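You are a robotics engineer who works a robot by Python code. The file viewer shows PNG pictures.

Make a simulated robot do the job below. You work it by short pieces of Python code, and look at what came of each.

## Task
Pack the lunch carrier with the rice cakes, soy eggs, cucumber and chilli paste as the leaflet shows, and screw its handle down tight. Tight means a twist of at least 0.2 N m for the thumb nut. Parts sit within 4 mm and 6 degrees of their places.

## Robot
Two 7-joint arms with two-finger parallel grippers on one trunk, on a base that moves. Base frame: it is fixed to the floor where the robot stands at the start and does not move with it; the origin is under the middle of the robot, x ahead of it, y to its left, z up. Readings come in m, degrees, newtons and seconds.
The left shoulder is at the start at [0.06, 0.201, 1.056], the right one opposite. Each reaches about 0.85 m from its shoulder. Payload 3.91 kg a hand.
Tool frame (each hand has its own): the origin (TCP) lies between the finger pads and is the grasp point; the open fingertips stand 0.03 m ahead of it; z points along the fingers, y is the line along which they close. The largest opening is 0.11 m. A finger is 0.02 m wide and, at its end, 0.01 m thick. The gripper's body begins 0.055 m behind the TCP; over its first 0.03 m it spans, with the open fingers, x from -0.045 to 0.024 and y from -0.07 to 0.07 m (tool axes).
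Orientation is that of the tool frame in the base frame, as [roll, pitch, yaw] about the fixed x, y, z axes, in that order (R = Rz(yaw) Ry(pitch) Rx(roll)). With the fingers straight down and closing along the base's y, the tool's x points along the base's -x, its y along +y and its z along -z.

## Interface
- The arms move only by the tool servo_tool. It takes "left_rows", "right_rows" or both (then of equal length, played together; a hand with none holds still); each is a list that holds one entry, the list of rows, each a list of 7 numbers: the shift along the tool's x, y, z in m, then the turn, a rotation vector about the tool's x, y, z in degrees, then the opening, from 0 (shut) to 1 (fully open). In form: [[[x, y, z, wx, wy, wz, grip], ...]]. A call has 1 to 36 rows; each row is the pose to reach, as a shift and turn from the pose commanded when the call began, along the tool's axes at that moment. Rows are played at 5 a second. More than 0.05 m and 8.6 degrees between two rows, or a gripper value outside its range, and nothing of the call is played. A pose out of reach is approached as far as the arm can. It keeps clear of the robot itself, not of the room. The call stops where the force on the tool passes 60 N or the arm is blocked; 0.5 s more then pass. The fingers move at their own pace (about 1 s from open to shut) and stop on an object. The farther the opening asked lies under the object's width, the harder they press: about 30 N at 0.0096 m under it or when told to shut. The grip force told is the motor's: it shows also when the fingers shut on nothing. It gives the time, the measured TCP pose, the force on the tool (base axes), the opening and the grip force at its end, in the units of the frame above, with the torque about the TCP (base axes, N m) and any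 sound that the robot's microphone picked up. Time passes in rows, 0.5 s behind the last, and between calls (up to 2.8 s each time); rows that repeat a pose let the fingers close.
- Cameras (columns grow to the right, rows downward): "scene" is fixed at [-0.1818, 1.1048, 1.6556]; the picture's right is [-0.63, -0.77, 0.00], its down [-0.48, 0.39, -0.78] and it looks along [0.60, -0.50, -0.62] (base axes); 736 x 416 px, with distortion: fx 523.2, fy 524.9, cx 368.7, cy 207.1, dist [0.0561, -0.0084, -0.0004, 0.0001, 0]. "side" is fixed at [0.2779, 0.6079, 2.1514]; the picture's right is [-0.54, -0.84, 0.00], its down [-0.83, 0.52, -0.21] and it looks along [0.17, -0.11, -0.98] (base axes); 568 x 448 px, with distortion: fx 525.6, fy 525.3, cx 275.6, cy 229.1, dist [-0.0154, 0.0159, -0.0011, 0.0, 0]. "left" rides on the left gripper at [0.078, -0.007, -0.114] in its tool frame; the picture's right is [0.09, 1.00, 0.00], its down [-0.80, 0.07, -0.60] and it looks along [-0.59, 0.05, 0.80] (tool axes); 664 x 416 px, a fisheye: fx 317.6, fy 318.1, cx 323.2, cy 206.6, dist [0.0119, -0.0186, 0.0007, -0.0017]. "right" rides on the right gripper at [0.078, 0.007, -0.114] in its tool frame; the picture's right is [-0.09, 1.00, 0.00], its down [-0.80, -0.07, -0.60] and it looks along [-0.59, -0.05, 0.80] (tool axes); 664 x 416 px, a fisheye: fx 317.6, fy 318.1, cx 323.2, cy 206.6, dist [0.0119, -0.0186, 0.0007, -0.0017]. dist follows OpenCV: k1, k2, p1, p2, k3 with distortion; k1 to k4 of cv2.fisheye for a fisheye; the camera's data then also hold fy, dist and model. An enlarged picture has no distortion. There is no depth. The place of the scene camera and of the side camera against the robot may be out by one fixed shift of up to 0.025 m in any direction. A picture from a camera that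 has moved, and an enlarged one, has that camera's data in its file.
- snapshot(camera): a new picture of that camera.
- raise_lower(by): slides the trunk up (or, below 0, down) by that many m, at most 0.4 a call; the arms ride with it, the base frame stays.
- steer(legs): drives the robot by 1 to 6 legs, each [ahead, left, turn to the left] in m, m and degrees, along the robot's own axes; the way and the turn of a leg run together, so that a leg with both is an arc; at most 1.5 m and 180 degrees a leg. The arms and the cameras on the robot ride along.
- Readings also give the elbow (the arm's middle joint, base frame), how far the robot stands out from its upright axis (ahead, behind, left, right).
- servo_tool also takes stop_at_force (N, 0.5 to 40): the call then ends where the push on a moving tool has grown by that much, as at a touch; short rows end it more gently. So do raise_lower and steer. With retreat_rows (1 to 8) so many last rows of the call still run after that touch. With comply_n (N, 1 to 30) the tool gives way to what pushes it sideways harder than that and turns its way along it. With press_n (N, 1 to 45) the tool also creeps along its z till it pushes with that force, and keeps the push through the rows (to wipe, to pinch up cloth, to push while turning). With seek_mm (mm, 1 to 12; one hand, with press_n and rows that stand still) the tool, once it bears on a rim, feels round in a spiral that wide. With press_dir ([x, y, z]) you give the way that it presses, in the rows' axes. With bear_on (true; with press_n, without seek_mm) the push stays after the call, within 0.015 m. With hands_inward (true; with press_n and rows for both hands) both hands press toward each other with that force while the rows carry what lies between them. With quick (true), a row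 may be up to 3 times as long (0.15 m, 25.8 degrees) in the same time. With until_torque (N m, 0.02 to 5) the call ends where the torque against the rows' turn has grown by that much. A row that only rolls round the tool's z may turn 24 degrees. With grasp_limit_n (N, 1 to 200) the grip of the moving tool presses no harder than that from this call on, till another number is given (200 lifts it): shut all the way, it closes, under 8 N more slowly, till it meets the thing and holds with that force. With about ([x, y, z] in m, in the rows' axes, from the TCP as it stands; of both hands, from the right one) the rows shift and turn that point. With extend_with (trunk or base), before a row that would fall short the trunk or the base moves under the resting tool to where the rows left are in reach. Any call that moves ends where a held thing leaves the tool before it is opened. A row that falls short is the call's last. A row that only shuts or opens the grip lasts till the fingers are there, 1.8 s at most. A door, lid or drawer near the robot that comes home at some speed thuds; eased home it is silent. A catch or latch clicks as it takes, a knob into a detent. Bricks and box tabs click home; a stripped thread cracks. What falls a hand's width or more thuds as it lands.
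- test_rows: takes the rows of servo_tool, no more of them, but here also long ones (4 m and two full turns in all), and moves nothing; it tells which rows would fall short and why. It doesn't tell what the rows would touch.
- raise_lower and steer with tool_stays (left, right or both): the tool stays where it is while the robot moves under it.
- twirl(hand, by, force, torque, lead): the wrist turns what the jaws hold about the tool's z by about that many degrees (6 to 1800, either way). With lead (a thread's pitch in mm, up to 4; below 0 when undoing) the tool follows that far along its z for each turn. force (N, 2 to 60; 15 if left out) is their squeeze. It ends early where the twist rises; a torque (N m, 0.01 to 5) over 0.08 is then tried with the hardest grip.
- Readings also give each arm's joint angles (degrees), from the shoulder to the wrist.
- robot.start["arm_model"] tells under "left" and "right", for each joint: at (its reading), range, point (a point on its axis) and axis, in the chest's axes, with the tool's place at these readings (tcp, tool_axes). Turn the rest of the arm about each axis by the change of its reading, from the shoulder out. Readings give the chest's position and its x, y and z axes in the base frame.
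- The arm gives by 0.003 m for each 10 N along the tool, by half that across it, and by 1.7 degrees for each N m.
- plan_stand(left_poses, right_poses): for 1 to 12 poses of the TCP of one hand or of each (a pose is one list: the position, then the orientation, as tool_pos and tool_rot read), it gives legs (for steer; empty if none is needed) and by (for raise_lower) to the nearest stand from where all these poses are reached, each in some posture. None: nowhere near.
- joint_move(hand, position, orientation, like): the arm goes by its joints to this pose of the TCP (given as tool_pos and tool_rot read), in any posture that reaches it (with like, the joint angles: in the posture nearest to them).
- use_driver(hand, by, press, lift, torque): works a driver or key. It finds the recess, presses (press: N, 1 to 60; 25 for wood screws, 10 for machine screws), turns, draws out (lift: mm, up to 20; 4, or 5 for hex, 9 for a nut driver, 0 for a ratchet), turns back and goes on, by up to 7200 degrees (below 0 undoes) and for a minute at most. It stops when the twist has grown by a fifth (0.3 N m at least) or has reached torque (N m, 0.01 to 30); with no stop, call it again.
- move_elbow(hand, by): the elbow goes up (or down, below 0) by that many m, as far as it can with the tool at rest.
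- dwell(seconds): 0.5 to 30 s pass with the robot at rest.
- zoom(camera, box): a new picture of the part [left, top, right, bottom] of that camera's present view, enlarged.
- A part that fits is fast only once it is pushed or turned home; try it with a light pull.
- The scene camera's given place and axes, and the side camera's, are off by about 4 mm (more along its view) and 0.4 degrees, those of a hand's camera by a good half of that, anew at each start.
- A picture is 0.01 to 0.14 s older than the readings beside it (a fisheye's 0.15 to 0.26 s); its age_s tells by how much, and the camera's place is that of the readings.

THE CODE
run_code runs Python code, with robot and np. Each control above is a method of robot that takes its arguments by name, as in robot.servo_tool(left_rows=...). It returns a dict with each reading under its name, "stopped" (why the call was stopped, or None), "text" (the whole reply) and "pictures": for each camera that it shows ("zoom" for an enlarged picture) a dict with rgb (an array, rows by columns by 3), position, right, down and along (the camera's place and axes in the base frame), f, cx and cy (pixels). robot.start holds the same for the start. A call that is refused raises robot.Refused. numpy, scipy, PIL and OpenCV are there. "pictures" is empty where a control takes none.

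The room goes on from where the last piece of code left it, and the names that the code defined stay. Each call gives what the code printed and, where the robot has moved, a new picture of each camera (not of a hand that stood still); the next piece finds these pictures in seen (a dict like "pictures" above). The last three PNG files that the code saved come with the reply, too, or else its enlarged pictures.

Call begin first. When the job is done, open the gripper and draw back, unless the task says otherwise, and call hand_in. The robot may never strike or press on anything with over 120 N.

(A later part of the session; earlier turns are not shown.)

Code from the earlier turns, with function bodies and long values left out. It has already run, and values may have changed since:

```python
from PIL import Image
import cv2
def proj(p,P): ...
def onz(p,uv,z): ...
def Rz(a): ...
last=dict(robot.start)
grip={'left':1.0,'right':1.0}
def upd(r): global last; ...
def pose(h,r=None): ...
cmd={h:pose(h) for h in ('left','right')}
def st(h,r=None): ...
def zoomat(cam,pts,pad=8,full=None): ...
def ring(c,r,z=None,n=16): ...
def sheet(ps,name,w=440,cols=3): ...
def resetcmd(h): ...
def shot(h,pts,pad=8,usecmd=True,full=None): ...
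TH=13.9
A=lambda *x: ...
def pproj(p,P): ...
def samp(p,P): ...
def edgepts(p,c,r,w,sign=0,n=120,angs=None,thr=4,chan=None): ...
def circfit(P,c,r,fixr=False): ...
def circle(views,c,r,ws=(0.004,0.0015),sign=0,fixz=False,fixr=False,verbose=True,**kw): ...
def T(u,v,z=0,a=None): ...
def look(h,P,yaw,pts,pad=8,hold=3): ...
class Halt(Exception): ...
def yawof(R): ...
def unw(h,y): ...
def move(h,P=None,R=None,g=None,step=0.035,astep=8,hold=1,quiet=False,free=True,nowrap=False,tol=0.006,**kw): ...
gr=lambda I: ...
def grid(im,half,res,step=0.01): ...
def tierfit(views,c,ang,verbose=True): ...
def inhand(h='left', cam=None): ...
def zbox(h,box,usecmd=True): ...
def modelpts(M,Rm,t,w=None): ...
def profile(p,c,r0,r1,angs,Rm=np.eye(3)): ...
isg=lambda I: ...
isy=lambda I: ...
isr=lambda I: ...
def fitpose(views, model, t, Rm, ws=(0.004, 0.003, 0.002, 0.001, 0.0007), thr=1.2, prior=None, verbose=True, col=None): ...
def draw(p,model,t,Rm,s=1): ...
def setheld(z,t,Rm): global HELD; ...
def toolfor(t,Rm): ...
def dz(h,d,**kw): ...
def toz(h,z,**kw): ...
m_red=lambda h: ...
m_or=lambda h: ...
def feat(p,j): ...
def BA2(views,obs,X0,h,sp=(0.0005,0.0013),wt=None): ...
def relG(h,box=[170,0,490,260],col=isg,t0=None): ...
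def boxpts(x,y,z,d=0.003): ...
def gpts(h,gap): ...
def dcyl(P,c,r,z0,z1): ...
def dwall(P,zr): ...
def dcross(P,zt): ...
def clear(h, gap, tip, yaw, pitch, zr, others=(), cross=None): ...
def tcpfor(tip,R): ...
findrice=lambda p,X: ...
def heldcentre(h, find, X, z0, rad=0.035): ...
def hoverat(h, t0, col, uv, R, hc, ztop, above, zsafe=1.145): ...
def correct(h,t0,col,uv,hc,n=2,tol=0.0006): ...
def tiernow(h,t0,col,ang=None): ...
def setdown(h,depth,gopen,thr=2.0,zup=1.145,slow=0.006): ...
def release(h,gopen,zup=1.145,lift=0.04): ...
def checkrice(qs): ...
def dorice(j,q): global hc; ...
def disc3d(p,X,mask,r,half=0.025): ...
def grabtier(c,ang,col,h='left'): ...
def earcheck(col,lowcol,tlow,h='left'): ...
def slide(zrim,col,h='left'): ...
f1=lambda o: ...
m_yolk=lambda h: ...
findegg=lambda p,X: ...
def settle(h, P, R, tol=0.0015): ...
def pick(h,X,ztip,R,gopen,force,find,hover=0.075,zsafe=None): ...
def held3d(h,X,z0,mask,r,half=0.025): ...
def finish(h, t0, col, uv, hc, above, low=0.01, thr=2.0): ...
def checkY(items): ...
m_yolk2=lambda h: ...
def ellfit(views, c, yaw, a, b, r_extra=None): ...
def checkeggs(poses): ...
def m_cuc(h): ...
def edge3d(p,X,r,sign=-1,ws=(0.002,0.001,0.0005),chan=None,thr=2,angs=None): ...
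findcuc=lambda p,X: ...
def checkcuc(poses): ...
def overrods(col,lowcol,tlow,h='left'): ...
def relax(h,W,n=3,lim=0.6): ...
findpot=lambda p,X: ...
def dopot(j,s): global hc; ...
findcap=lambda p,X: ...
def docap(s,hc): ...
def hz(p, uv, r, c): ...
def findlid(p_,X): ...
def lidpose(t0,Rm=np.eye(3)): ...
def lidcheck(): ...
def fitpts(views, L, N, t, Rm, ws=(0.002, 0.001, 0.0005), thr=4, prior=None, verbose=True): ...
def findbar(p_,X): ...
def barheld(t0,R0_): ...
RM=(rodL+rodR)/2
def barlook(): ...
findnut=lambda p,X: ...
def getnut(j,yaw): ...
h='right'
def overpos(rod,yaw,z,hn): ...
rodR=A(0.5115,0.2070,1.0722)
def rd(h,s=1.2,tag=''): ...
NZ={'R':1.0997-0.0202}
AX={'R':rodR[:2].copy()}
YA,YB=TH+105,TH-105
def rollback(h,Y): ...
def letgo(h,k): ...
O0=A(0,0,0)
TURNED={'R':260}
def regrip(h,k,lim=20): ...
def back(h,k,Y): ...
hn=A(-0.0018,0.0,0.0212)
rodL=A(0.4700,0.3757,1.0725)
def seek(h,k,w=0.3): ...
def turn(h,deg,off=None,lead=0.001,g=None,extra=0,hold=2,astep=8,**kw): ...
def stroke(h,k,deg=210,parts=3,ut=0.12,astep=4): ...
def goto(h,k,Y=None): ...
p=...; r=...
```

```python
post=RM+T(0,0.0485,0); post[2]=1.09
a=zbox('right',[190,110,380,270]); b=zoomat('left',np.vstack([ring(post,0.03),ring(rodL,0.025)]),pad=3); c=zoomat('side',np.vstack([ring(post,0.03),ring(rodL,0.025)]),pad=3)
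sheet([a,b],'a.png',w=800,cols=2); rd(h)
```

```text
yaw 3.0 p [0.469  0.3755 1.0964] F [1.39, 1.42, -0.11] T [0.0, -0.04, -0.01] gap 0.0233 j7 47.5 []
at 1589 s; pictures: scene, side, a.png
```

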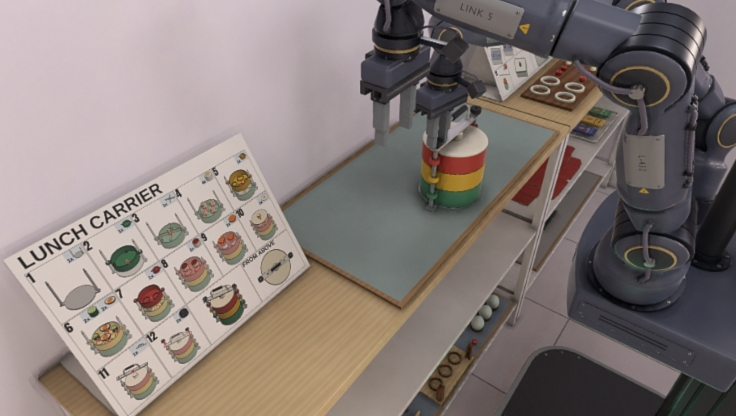

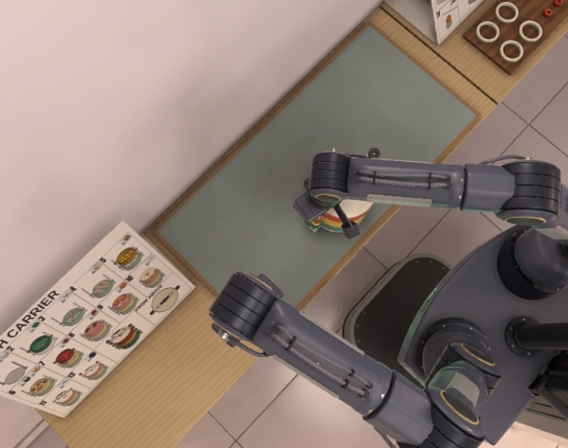

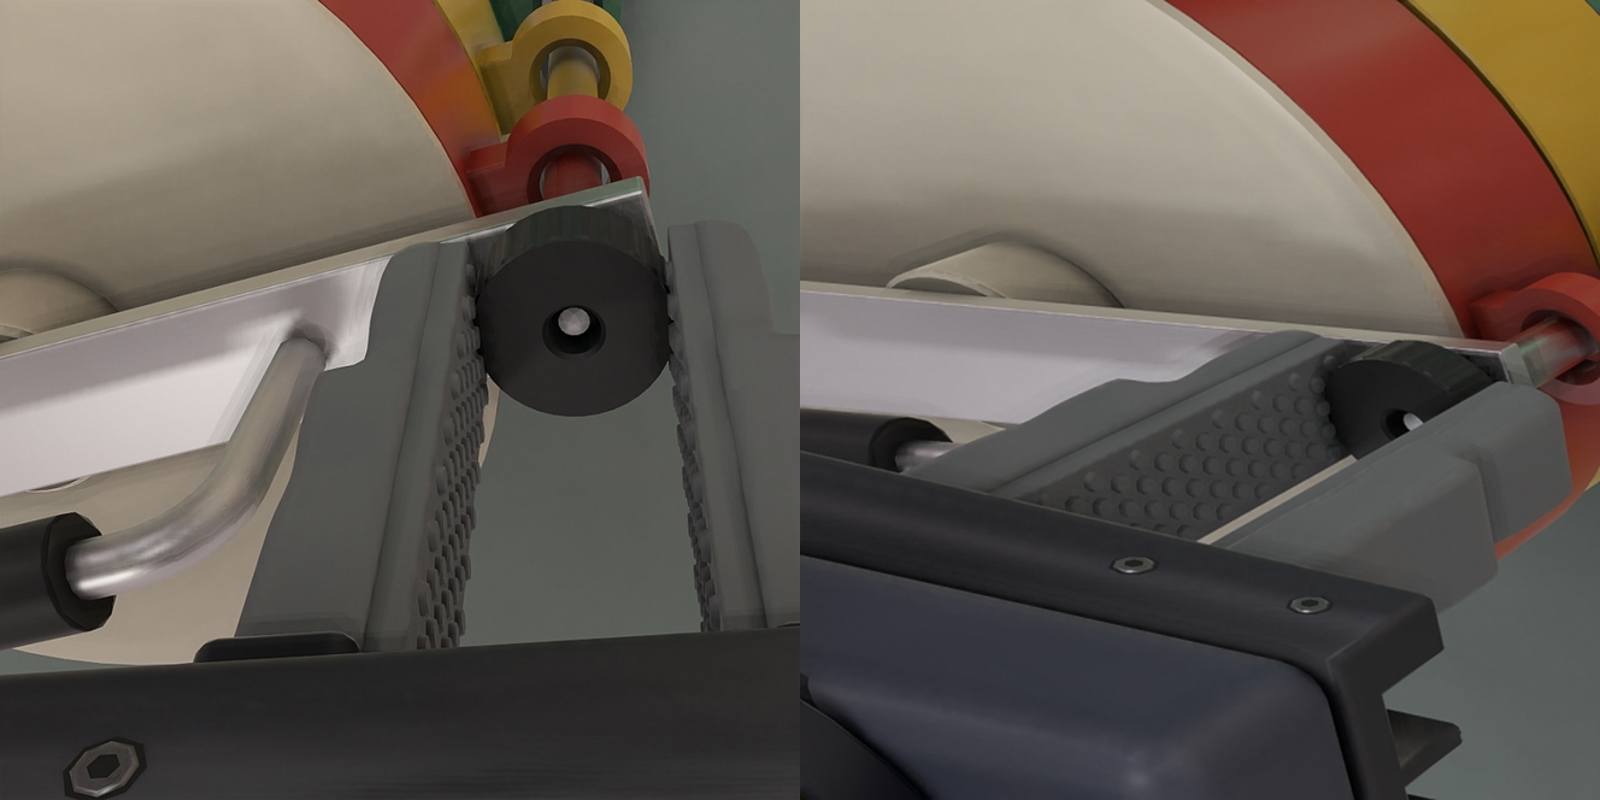

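```python
s=a['rgb'].shape[1]/800; tp,tR=a['tool']
for uv,z in [((305,378),1.089),((325,372),1.089),((367,362),1.089),((298,440),1.097),((278,355),1.0612),((328,360),1.0612)]:
    X=onz(a,(uv[0]*s,uv[1]*s),z); print(uv,'tool',tR.T@(X-tp),'dist from stud axis %.4f'%np.linalg.norm(X[:2]-AX['L']))
p=shot(h,ring(A(*AX['L'],NZ['L']),0.014),pad=2)
cn,rn=circle([p],A(*AX['L'],NZ['L']),0.0125,ws=(0.0015,0.0006,0.0003),sign=1,fixz=True,thr=1)
ch,rh=circle([p],cn,0.0038,ws=(0.0008,0.0004),sign=1,fixz=True,thr=0.5)
o=p['position']
for d in (0.002,0.003): 
    ct,rt=circle([p],ch-[0,0,d],0.002,ws=(0.0008,0.0004),sign=-1,fixz=True,thr=1); print(d,(ct-ch)*1000)
sheet([p,zoomat('scene',ring(rodL-[0,0,0.008],0.02),pad=2),zoomat('scene',ring(rodR-[0,0,0.008],0.02),pad=2)],'a.png',w=600,cols=3)
```

```text
(305, 378) tool [ 0.0045 -0.0305  0.0074] dist from stud axis 0.0310
(325, 372) tool [ 0.0051 -0.0281  0.0074] dist from stud axis 0.0287
(367, 362) tool [ 0.006  -0.023   0.0075] dist from stud axis 0.0240
(298, 440) tool [ 0.0015 -0.0305 -0.0006] dist from stud axis 0.0307
(278, 355) tool [-0.0082 -0.042   0.0352] dist from stud axis 0.0428
(328, 360) tool [-0.0096 -0.0352  0.0352] dist from stud axis 0.0365
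circle [0.4688 0.3755 1.0763] r 0.0124 inl 120 / 120
circle [0.4689 0.3756 1.0763] r 0.0039 inl 120 / 120
circle [0.4683 0.3756 1.0743] r 0.0020 inl 120 / 120
0.002 [-0.5855 -0.0104 -2.    ]
circle [0.4689 0.3755 1.0733] r 0.0020 inl 120 / 120
0.003 [-0.0225 -0.0253 -3.    ]
at 1589 s; pictures: a.png
```

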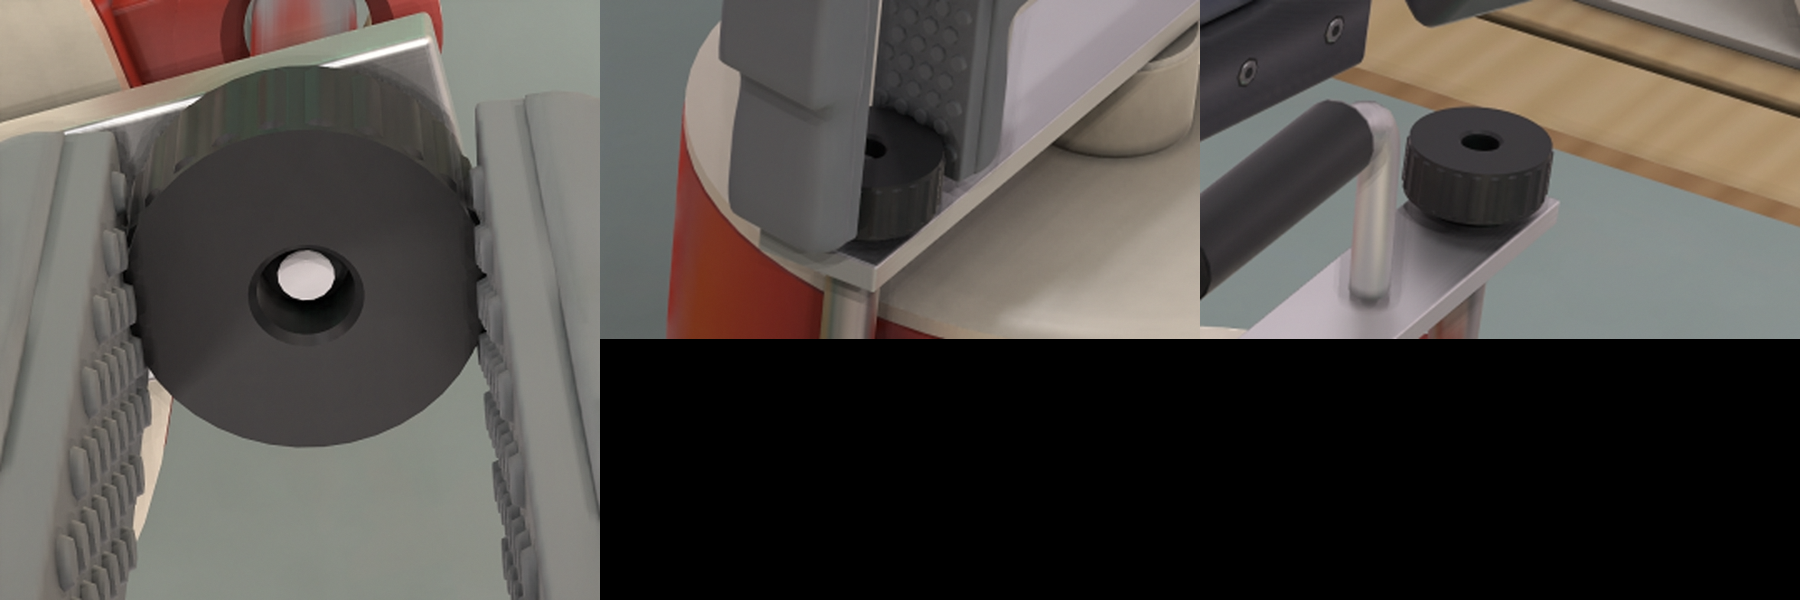

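```python
def tq(h,n=6):
    Ts=[];Fs=[]
    for i in range(n):
        r=upd(robot.dwell(seconds=0.5)); Ts.append(r[h+'_torque']); Fs.append(r[h+'_mean force'])
    Tm=np.mean(Ts,0); print('   yaw %.1f'%yawof(pose(h)[1]),'T',Tm.round(3),'+-%.3f'%(np.std(Ts,0)[2]/np.sqrt(n)),'F',np.mean(Fs,0).round(1),'gap',r[h+'_finger_gap'],'gf',r[h+'_grasp_force']); return Tm[2]
resetcmd(h); cmd[h]=(A(0.4691,0.3757,1.0963),cmd[h][1])
tq(h)
for i in range(8):
    turn(h,3,off=O0,astep=1.5); TURNED['L']+=3; t=tq(h,4)
    if t>0.1: break
p2=shot(h,ring(A(*AX['L'],NZ['L']),0.014),pad=2)
sheet([p,p2,zoomat('scene',np.vstack([ring(rodL,0.03),ring(rodR,0.03)]),pad=5)],'a.png',w=600,cols=3)
```

```text
yaw 3.0 T [-0.013 -0.028  0.   ] +-0.009 F [1.3 1.  0.1] gap 0.0233 gf 10.4
   yaw 0.2 T [0.05  0.055 0.038] +-0.006 F [-2.7 -0.6  1.5] gap 0.0233 gf 10.4
   yaw -2.9 T [ 0.035 -0.06   0.048] +-0.002 F [ 1.6  0.6 -0.1] gap 0.0233 gf 10.5
   yaw -5.9 T [ 0.035 -0.045  0.052] +-0.013 F [ 1.3  0.7 -0.1] gap 0.0233 gf 10.7
   yaw -8.9 T [ 0.005 -0.012  0.035] +-0.004 F [1.8 1.1 0.1] gap 0.0233 gf 10.5
   yaw -12.0 T [ 0.    -0.05   0.022] +-0.006 F [-0.7 -2.8 -0.2] gap 0.0233 gf 11.2
   yaw -15.0 T [ 0.07  -0.008  0.042] +-0.004 F [-1.4  2.  -0. ] gap 0.0233 gf 10.5
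   yaw -17.8 T [0.075 0.032 0.058] +-0.018 F [-1.7  2.7 -0.1] gap 0.0233 gf 10.5
   yaw -20.8 T [0.122 0.005 0.055] +-0.008 F [-1.6  2.9  0. ] gap 0.0233 gf 10.1
at 1615 s; pictures: scene, right, side, a.png
```

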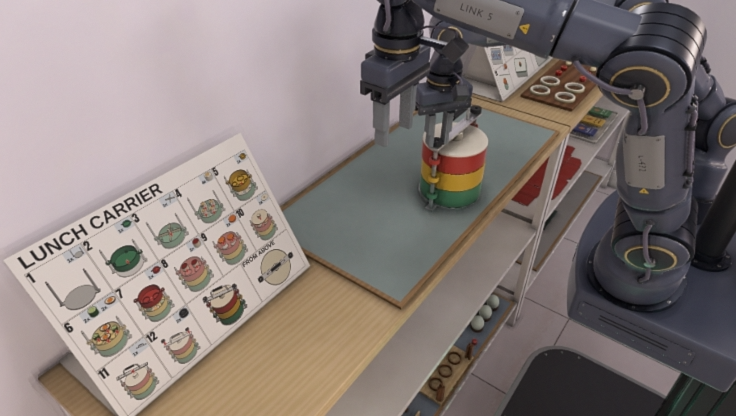

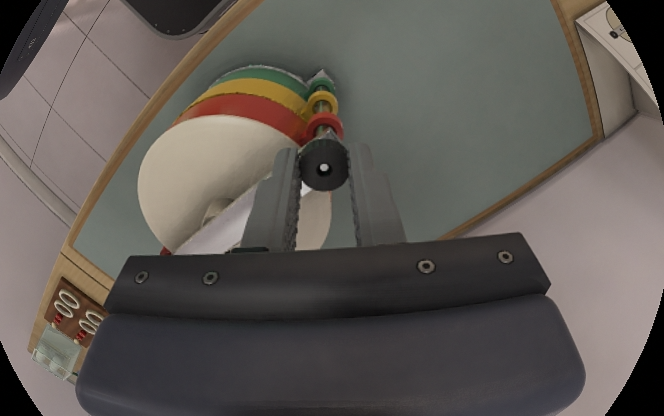

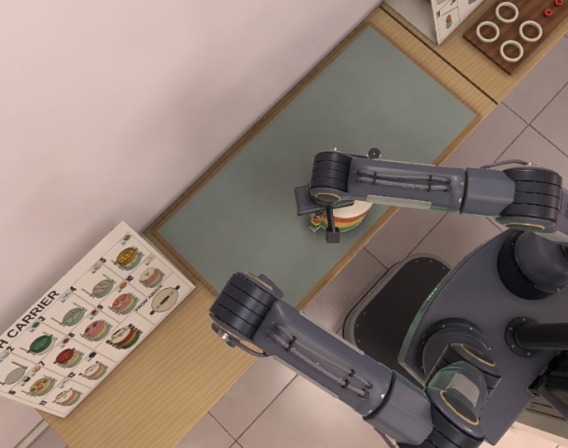

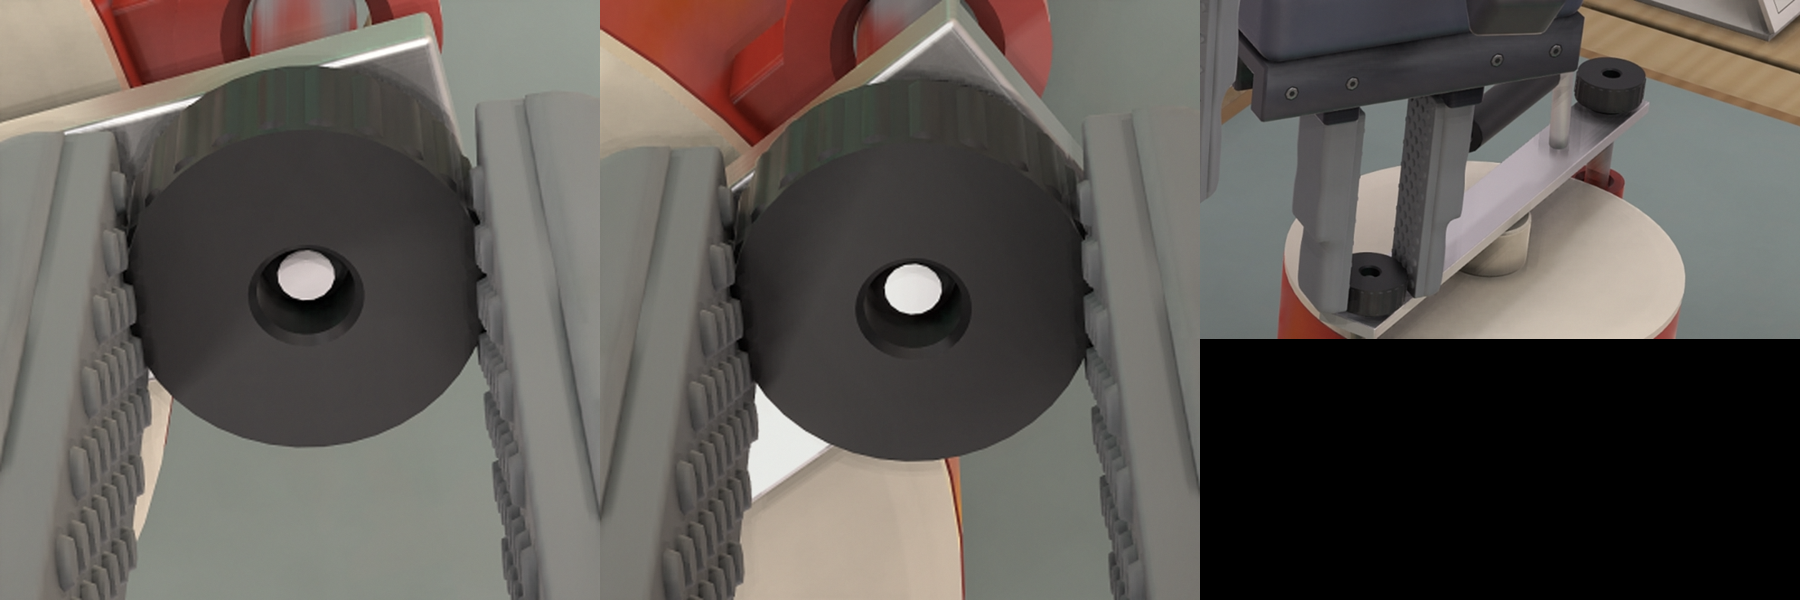

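```python
for i in range(3):
    turn(h,10,off=O0,astep=2); TURNED['L']+=10; t=tq(h,4)
    if t>0.12: break
NZ['L']=1.0795-(TURNED['L']-260)/360*0.001; print(TURNED,NZ)
back(h,'L',YA); goto(h,'R')
def depth(h,k):
    p=shot(h,ring(A(*AX[k],NZ[k]),0.014),pad=2)
    cn,rn=circle([p],A(*AX[k],NZ[k]),0.0125,ws=(0.002,0.0006,0.0003),sign=1,fixz=True,thr=1,verbose=False)
    ch,rh=circle([p],cn,0.0038,ws=(0.0008,0.0004),sign=1,fixz=True,thr=0.5,verbose=False)
    ct,rt=circle([p],ch-[0,0,0.0027],0.002,ws=(0.0008,0.0004),sign=-1,fixz=True,thr=1,verbose=False)
    o=p['position']; u=(ch-o)[:2]; L=np.linalg.norm(u); u/=L
    d=0.0027-((ct-ch)[:2]@u)*(o[2]-ch[2])/L
    print('  stud tip below nut top %.2f mm'%(d*1000),'r %.4f %.4f %.4f'%(rn,rh,rt)); return p
p=depth(h,'R')
regrip(h,'R',12)
for i in range(7):
    turn(h,10,off=O0,astep=2); TURNED['R']+=10; t=tq(h,4)
    if t>0.1: break
sheet([p,zoomat('scene',np.vstack([ring(rodL,0.03),ring(rodR,0.03)]),pad=5)],'a.png',w=700,cols=2)
```

```text
yaw -31.0 T [-0.025  0.048  0.038] +-0.010 F [1.4 1.9 2.1] gap 0.0233 gf 10.4
   yaw -40.8 T [0.015 0.01  0.055] +-0.008 F [2.  0.7 0.3] gap 0.0233 gf 10.4
   yaw -50.9 T [ 0.09  -0.042  0.062] +-0.005 F [ 1.7  4.  -0.1] gap 0.0237 gf 12.1
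{'R': 1309.999476400427, 'L': 1481.6013962630466} {'R': 1.0765833347877771, 'L': 1.0761066627881581}
  nut seen [0.5108 0.2062 1.0766] r 0.0125
  stud tip below nut top 2.79 mm r 0.0125 0.0035 0.0020
grip yaw 118.8 p [0.5123 0.2068 1.0972] F [-0.96, -1.29, 0.05] T [-0.03, 0.03, -0.03] gap 0.024 j7 -71.6 []
   yaw 109.1 T [-0.005 -0.028 -0.013] +-0.012 F [-1.4 -1.5  0.1] gap 0.024 gf 10.6
   yaw 98.9 T [ 0.002 -0.008 -0.022] +-0.010 F [-1.4 -1.1 -0. ] gap 0.024 gf 10.8
   yaw 89.1 T [-0.022 -0.008 -0.005] +-0.008 F [-1.3 -1.4 -0.1] gap 0.0243 gf 10.3
   yaw 79.1 T [-0.058  0.018 -0.005] +-0.014 F [-1.5 -1.1 -0. ] gap 0.0239 gf 10.0
   yaw 69.0 T [ 0.002  0.032 -0.008] +-0.006 F [-2.7  0.5  0. ] gap 0.0239 gf 9.7
   yaw 59.1 T [0.    0.122 0.012] +-0.006 F [-3.1  0.2  0.1] gap 0.0235 gf 10.8
   yaw 48.8 T [-0.015  0.045  0.012] +-0.012 F [-3.2 -0.1  0.1] gap 0.0235 gf 11.3
at 1667 s; pictures: scene, right, side, a.png
```

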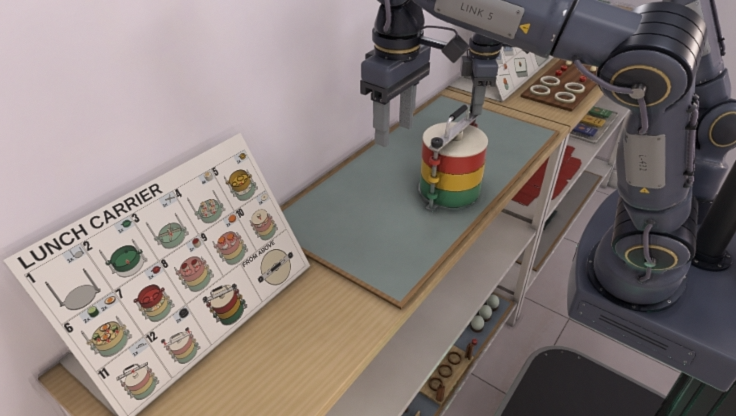

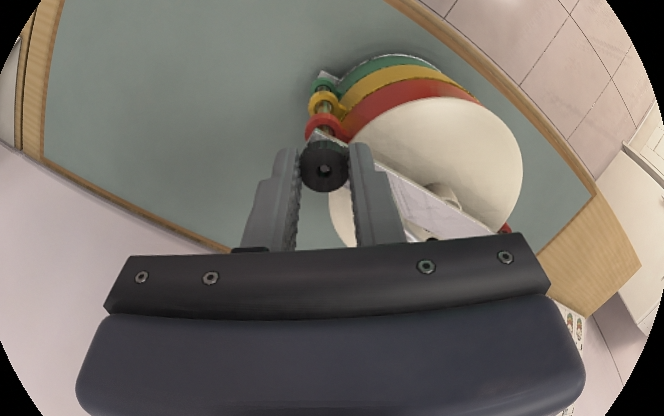

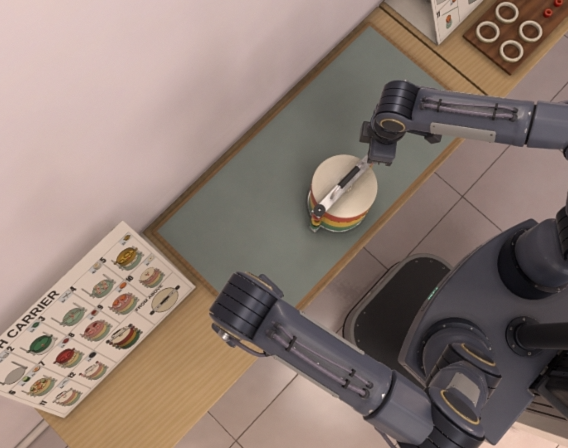

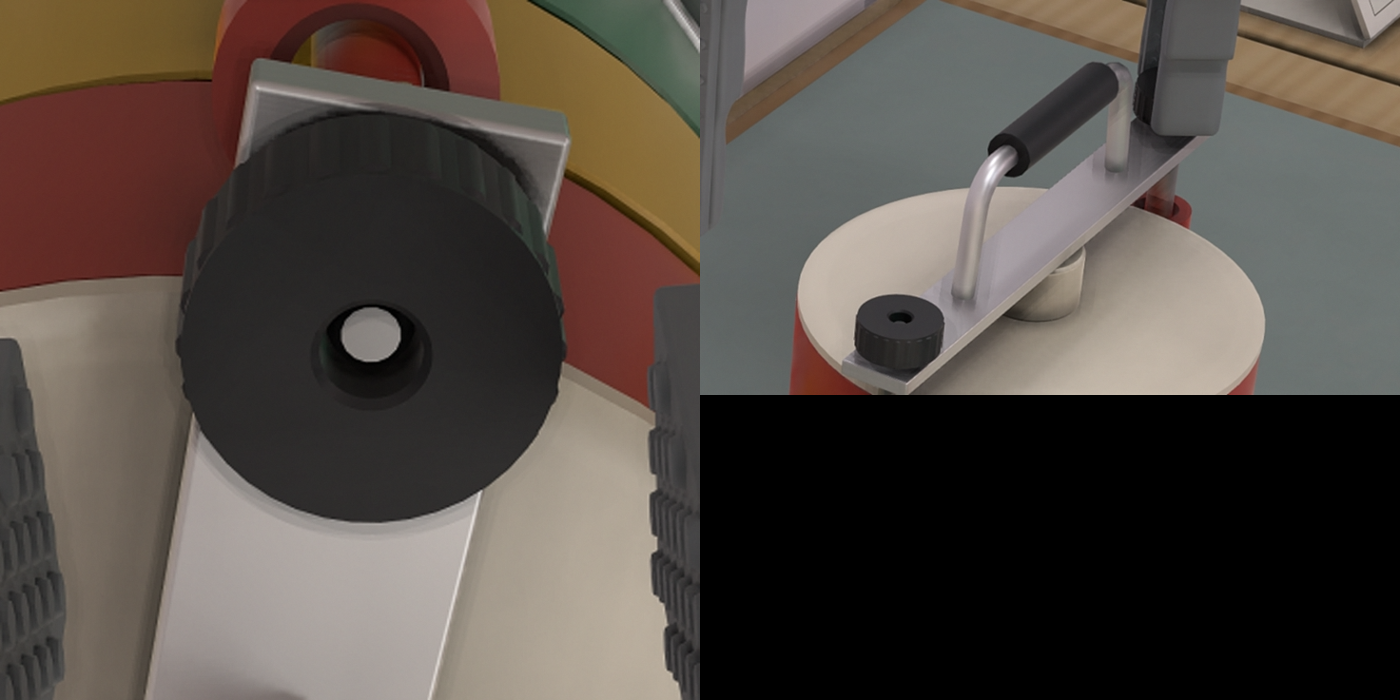

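```python
move(h,cmd[h][0]+A(-0.0004,0,0),hold=1,free=False,quiet=True)
for i in range(13):
    turn(h,10,off=O0,astep=2); TURNED['R']+=10; t=tq(h,4)
    if t>0.1: break
NZ['R']=1.0795-(TURNED['R']-260)/360*0.001; print(TURNED,NZ)
p=depth(h,'R')
sheet([p,zoomat('scene',np.vstack([ring(rodL,0.03),ring(rodR,0.03)]),pad=5)],'a.png',w=700,cols=2)
```

```text
yaw 38.8 T [-0.038 -0.02   0.01 ] +-0.006 F [-1.  -1.4  2.2] gap 0.0235 gf 10.5
   yaw 28.9 T [ 0.035 -0.042  0.005] +-0.009 F [1.7 1.4 2.1] gap 0.0235 gf 11.1
   yaw 18.8 T [ 0.065 -0.032  0.045] +-0.010 F [-0.2  3.   0. ] gap 0.0235 gf 10.9
   yaw 9.2 T [ 0.09  -0.012  0.032] +-0.013 F [1.  4.  1.1] gap 0.0235 gf 11.3
   yaw -1.2 T [ 0.095 -0.005  0.057] +-0.004 F [-1.   2.6  0.1] gap 0.0235 gf 11.3
   yaw -11.0 T [0.082 0.028 0.05 ] +-0.004 F [-1.4  2.  -0.3] gap 0.0235 gf 11.1
   yaw -20.9 T [ 0.135 -0.017  0.048] +-0.006 F [-1.2  2.5 -0.1] gap 0.0235 gf 11.8
   yaw -31.0 T [0.01  0.08  0.045] +-0.016 F [-0.3  3.2 -0.4] gap 0.0235 gf 10.7
   yaw -41.2 T [ 0.028 -0.042  0.07 ] +-0.004 F [ 1.3  0.9 -0.1] gap 0.0238 gf 11.5
   yaw -51.1 T [ 0.062 -0.048  0.048] +-0.005 F [1.3 1.2 0.1] gap 0.0247 gf 13.3
   yaw -61.1 T [ 0.02  -0.023 -0.012] +-0.015 F [ 1.5  1.1 -0. ] gap 0.024 gf 13.0
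   yaw -71.3 T [ 0.005 -0.012  0.   ] +-0.006 F [1.7 1.4 2.1] gap 0.0234 gf 10.8
   yaw -80.8 T [ 0.075 -0.025  0.04 ] +-0.006 F [-0.5  2.5 -0.8] gap 0.0234 gf 11.5
{'R': 1509.999476400427, 'L': 1481.6013962630466} {'R': 1.076027779232221, 'L': 1.0761066627881581}
  stud tip below nut top 2.15 mm r 0.0124 0.0033 0.0020
at 1714 s; pictures: scene, right, side, a.png
```

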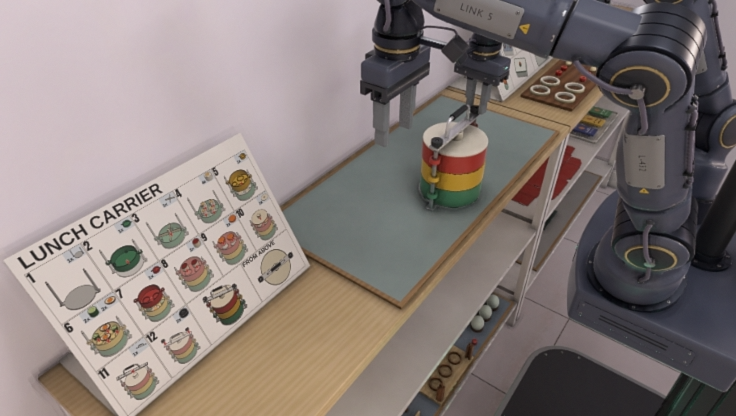

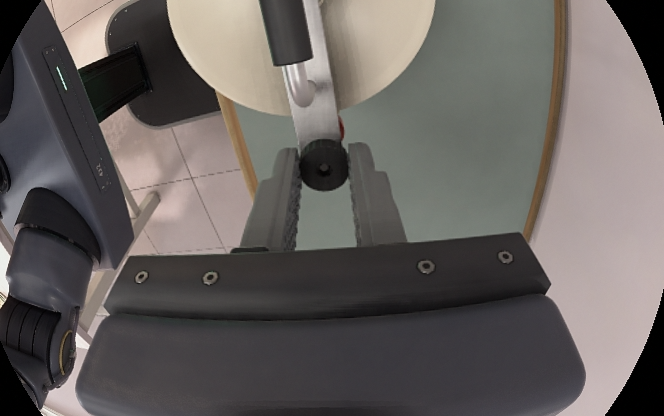

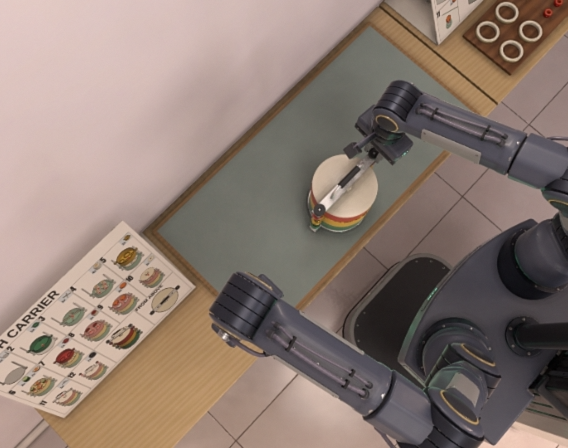

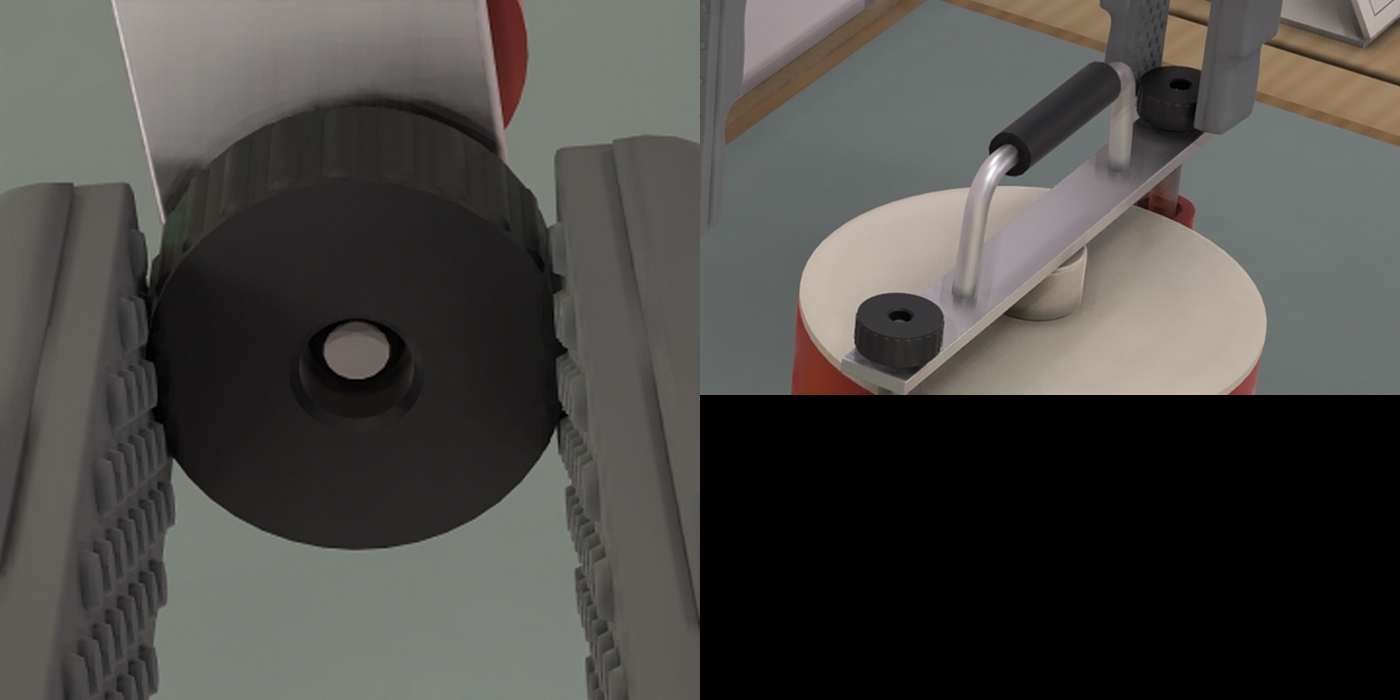

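```python
back(h,'R',YA); seek(h,'R'); p=depth(h,'R'); regrip(h,'R',20); tq(h,4)
for i in range(20):
    r=turn(h,10,off=O0,astep=2,until_torque=0.2); TURNED['R']+=10; t=tq(h,4)
    if t>0.11 or r['stopped']: break
NZ['R']=1.0795-(TURNED['R']-260)/360*0.001; print(TURNED,NZ)
p2=depth(h,'R')
sheet([p,p2,zoomat('scene',np.vstack([ring(rodL,0.03),ring(rodR,0.03)]),pad=5)],'a.png',w=600,cols=3)
```

```text
nut seen [0.5117 0.2058 1.076 ] r 0.0125
  stud tip below nut top 2.42 mm r 0.0125 0.0035 0.0020
grip yaw 118.8 p [0.5107 0.2064 1.0962] F [1.77, 1.52, 0.03] T [0.02, -0.02, 0.01] gap 0.024 j7 -71.8 []
   yaw 118.8 T [ 0.028 -0.038 -0.028] +-0.011 F [1.4 1.5 0.1] gap 0.024 gf 17.2
   yaw 109.0 T [-0.03   0.058  0.02 ] +-0.006 F [-2.5 -0.4  2.5] gap 0.0237 gf 15.6
   yaw 99.0 T [-0.028  0.05   0.05 ] +-0.014 F [-0.8 -1.2 -0. ] gap 0.0231 gf 17.5
   yaw 89.1 T [-0.032  0.005  0.068] +-0.013 F [-1.3 -1.2  0.1] gap 0.0231 gf 17.7
   yaw 78.9 T [0.022 0.08  0.058] +-0.024 F [-0.6 -1.4  2.3] gap 0.023 gf 17.6
STOP stopped in row 3 (right hand): the torque grew by the amount asked; the commanded pose is now the measured one [-0.05, 0.03, -0.1]
   yaw 77.9 T [-0.035 -0.038  0.022] +-0.017 F [-0.9 -0.5 -0.2] gap 0.023 gf 17.9
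{'R': 1559.999476400427, 'L': 1481.6013962630466} {'R': 1.0758888903433321, 'L': 1.0761066627881581}
  stud tip below nut top 3.04 mm r 0.0125 0.0038 0.0020
at 1748 s; pictures: scene, right, side, a.png
```

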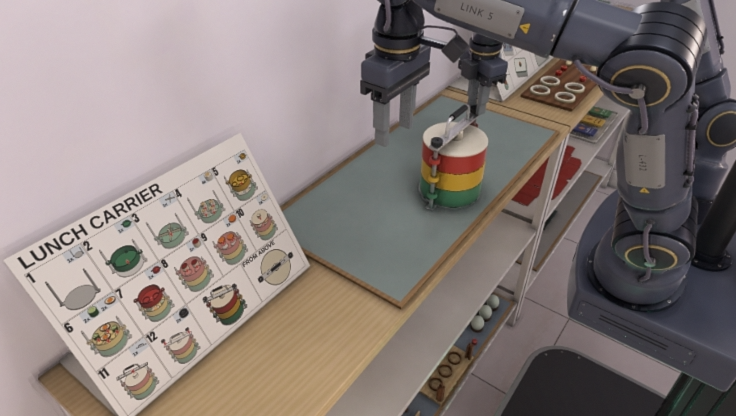

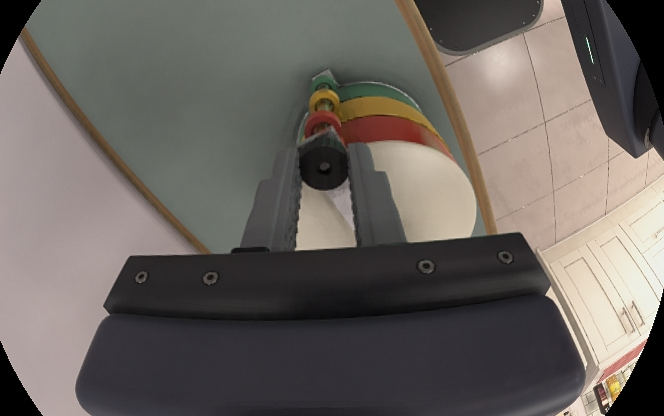

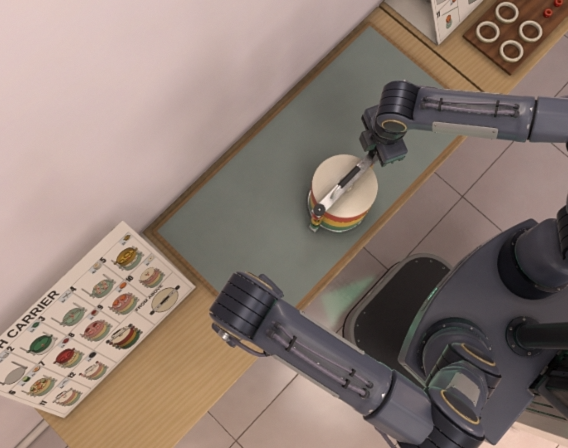

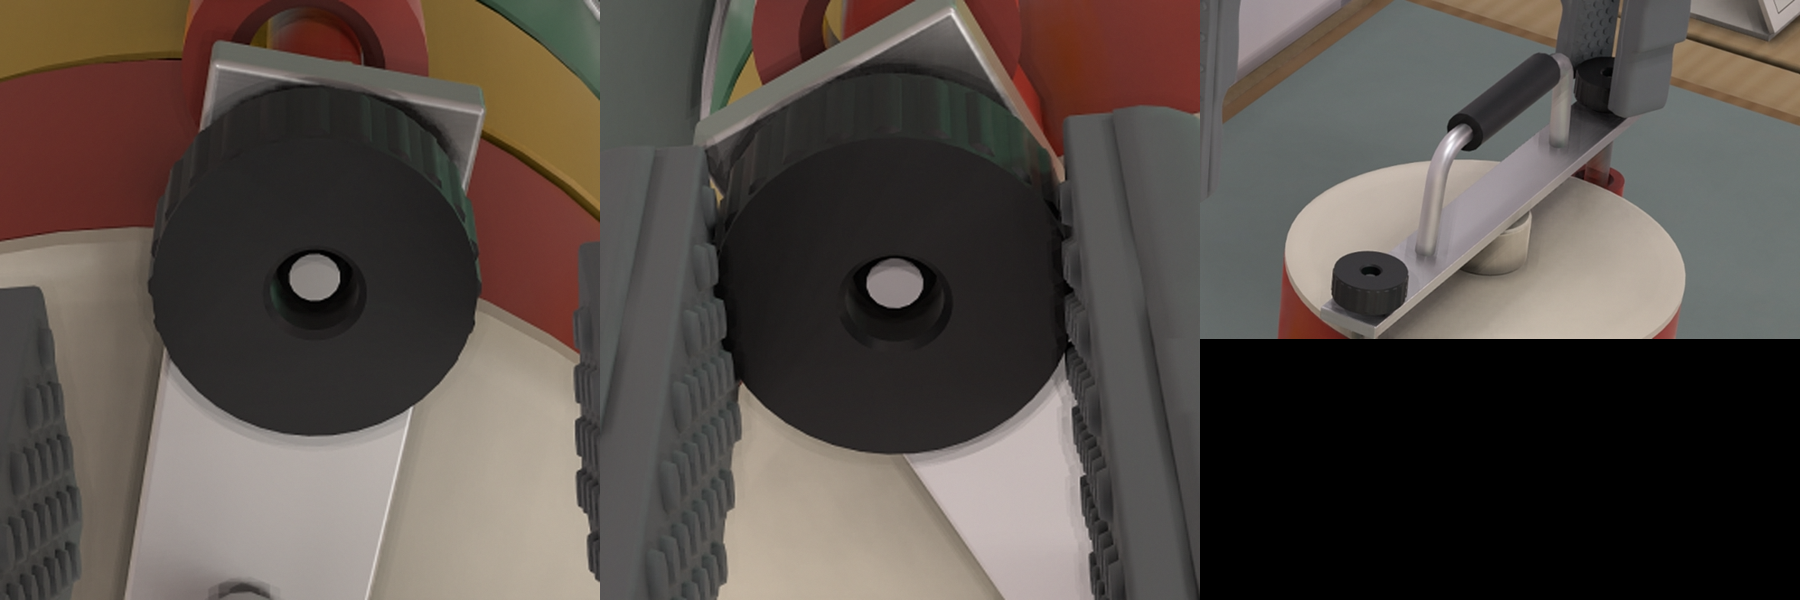

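```python
resetcmd(h); cmd[h]=(A(0.5111,0.2063,1.0961),cmd[h][1])
def strip(h,k):
    p=zbox(h,[296,132,352,196]); tp,tR=p['tool']
    cn,rn=circle([p],A(*AX[k],NZ[k]),0.0125,ws=(0.002,0.0006,0.0003),sign=1,fixz=True,thr=1,verbose=False)
    y=yawof(tR); an=np.radians(y+180+np.linspace(-60,60,721)); zz=cn[2]-np.linspace(0.001,0.009,40)
    P=np.stack([np.broadcast_to(cn[0]+0.0127*np.cos(an),(40,721)),np.broadcast_to(cn[1]+0.0127*np.sin(an),(40,721)),np.broadcast_to(zz[:,None],(40,721))],-1)
    uv=proj(p,P.reshape(-1,3)).reshape(40,721,2).astype('float32')
    im=cv2.remap(np.asarray(p['rgb']),uv[...,0],uv[...,1],cv2.INTER_LINEAR)
    return (255*np.clip(im/110.,0,1)**0.8).astype('uint8'),y
ims=[strip(h,'R')[0]]
for i in range(6):
    r=turn(h,2,off=O0,astep=0.5,hold=0); print('end of call',r['right_torque'],r['right_finger_gap']); t=tq(h,3); ims.append(strip(h,'R')[0])
    if t>0.2: break
Image.fromarray(np.vstack(ims)).resize((1442,80*len(ims))).save('a.png')
```

```text
end of call [0.11, 0.05, 0.22] 0.023
   yaw 76.0 T [ 0.03  -0.06   0.123] +-0.027 F [1.9 1.4 1.9] gap 0.023 gf 17.4
end of call [0.06, 0.03, 0.21] 0.023
   yaw 73.9 T [-0.04  -0.01   0.093] +-0.015 F [-0.3 -1.1  2.6] gap 0.023 gf 17.7
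end of call [-0.09, 0.02, 0.17] 0.0233
   yaw 72.0 T [-0.063 -0.03   0.043] +-0.007 F [-1.2 -1.1 -0.3] gap 0.0234 gf 17.5
end of call [-0.07, 0.02, 0.28] 0.0234
   yaw 70.2 T [-0.01  0.02  0.05] +-0.012 F [-0.9 -1.1  0.1] gap 0.0234 gf 17.4
end of call [0.05, 0.08, 0.27] 0.0234
   yaw 68.2 T [0.053 0.07  0.073] +-0.019 F [-0.7 -1.1  0. ] gap 0.0234 gf 17.7
end of call [-0.03, -0.02, 0.28] 0.0234
   yaw 66.1 T [-0.077  0.02   0.11 ] +-0.005 F [-0.7 -1.1 -0.5] gap 0.0234 gf 17.8
at 1763 s; pictures: scene, right, side, a.png
```

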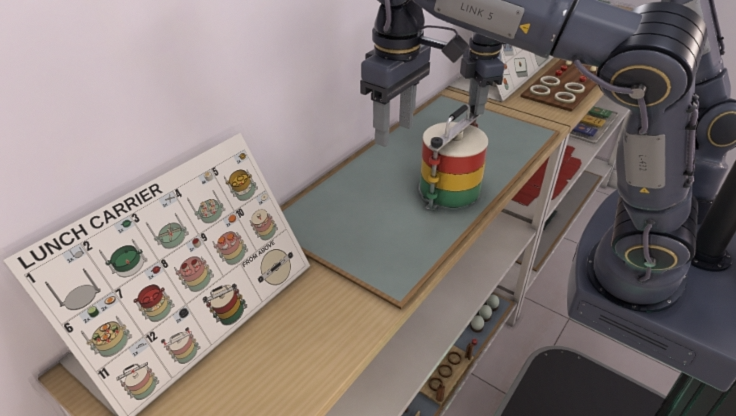

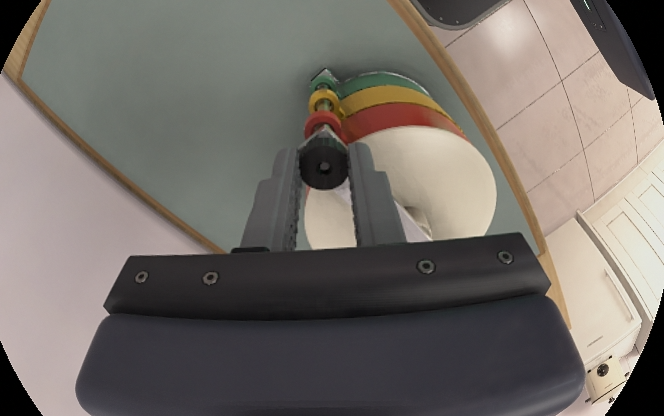

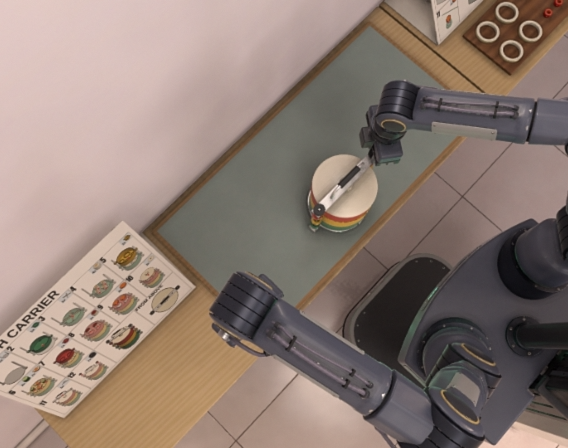

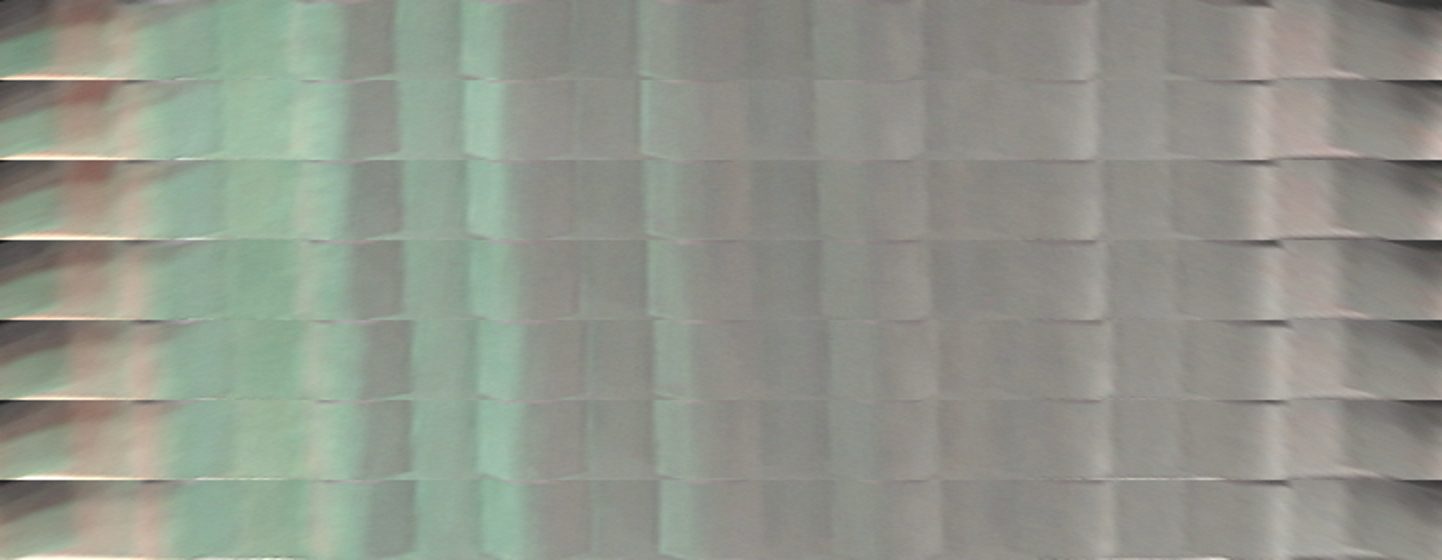

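```python
TURNED['R']+=2
YS=TH+135
def tighten(h,k,goal,stepdeg=4,astep=1,ymin=TH+42):
    out=[]
    while unw(h,yawof(cmd[h][1]))-stepdeg>=ymin:
        r=turn(h,stepdeg,off=O0,astep=astep,hold=0); TURNED[k]+=stepdeg; t=r[h+'_torque'][2]; out.append(t)
        print('  yaw %.1f'%yawof(pose(h)[1]),'T',r[h+'_torque'],'F',r[h+'_force'],'gap',r[h+'_finger_gap'],'gf',r[h+'_grasp_force'],[l for l in r['text'].split('\n') if 'sound' in l or 'heard' in l or 'crack' in l])
        if np.linalg.norm(r[h+'_force'][:2])>7: raise Halt('side force')
        if len(out)>=2 and np.mean(out[-2:])>=goal or t>goal+0.08: return True
    return False
back(h,'R',YA); goto(h,'L',YS); pL0=depth(h,'L'); regrip(h,'L',200); st(h)
s0=strip(h,'L')[0]
ok=tighten(h,'L',0.28); s1=strip(h,'L')[0]; print(ok,TURNED)
Image.fromarray(np.vstack([s0,s1])).resize((1442,160)).save('a.png')
sheet([zoomat('scene',np.vstack([ring(rodL,0.03),ring(rodR,0.03)]),pad=5)],'b.png',w=700,cols=1)
```

```text
nut seen [0.4703 0.375  1.0761] r 0.0126
  stud tip below nut top 2.20 mm r 0.0126 0.0034 0.0020
grip yaw 149.0 p [0.4681 0.3762 1.0959] F [0.8, 2.18, 0.25] T [0.04, -0.01, 0.02] gap 0.0236 j7 -87.6 []
right t 1778.5 p [0.4681 0.3762 1.0959] yaw 149.0 z [ 0.0027 -0.0057 -1.    ] F [0.7, 2.6, -0.1] T [0.04, -0.01, 0.02] gap 0.0236 gf 30.0 stop None
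  yaw 145.2 T [0.01, 0.04, 0.07] F [-2.0, 1.4, -0.3] gap 0.0233 gf 30.4 []
  yaw 141.1 T [0.04, 0.02, 0.19] F [-0.3, 0.8, -0.4] gap 0.0228 gf 29.5 []
  yaw 137.5 T [-0.09, 0.16, 0.21] F [-1.2, -0.3, -0.7] gap 0.0232 gf 30.1 []
  yaw 133.5 T [-0.01, -0.01, 0.23] F [-1.3, 1.7, -0.2] gap 0.0232 gf 30.4 []
  yaw 129.4 T [0.03, -0.04, 0.23] F [-0.4, -0.2, -0.3] gap 0.023 gf 30.0 []
  yaw 125.4 T [0.0, -0.1, 0.18] F [-1.3, -2.8, -0.1] gap 0.023 gf 29.6 []
  yaw 121.5 T [-0.02, -0.07, 0.24] F [-1.2, -3.3, -0.5] gap 0.023 gf 30.5 []
  yaw 117.8 T [0.08, -0.06, 0.25] F [1.0, -0.4, -1.4] gap 0.023 gf 29.7 []
  yaw 113.5 T [0.05, 0.01, 0.26] F [-0.1, 2.1, -0.3] gap 0.023 gf 29.6 []
  yaw 109.6 T [0.05, -0.03, 0.27] F [1.2, 1.6, 0.0] gap 0.023 gf 30.2 []
  yaw 105.6 T [0.01, -0.03, 0.27] F [1.6, 0.4, 2.5] gap 0.023 gf 30.1 []
  yaw 101.8 T [0.03, -0.03, 0.25] F [1.0, -1.9, 3.3] gap 0.023 gf 29.8 []
  yaw 97.6 T [0.09, -0.07, 0.31] F [2.8, 0.4, 0.0] gap 0.023 gf 30.1 []
True {'R': 1561.999476400427, 'L': 1533.6013962630466}
at 1792 s; pictures: scene, right, side, a.png, b.png
```

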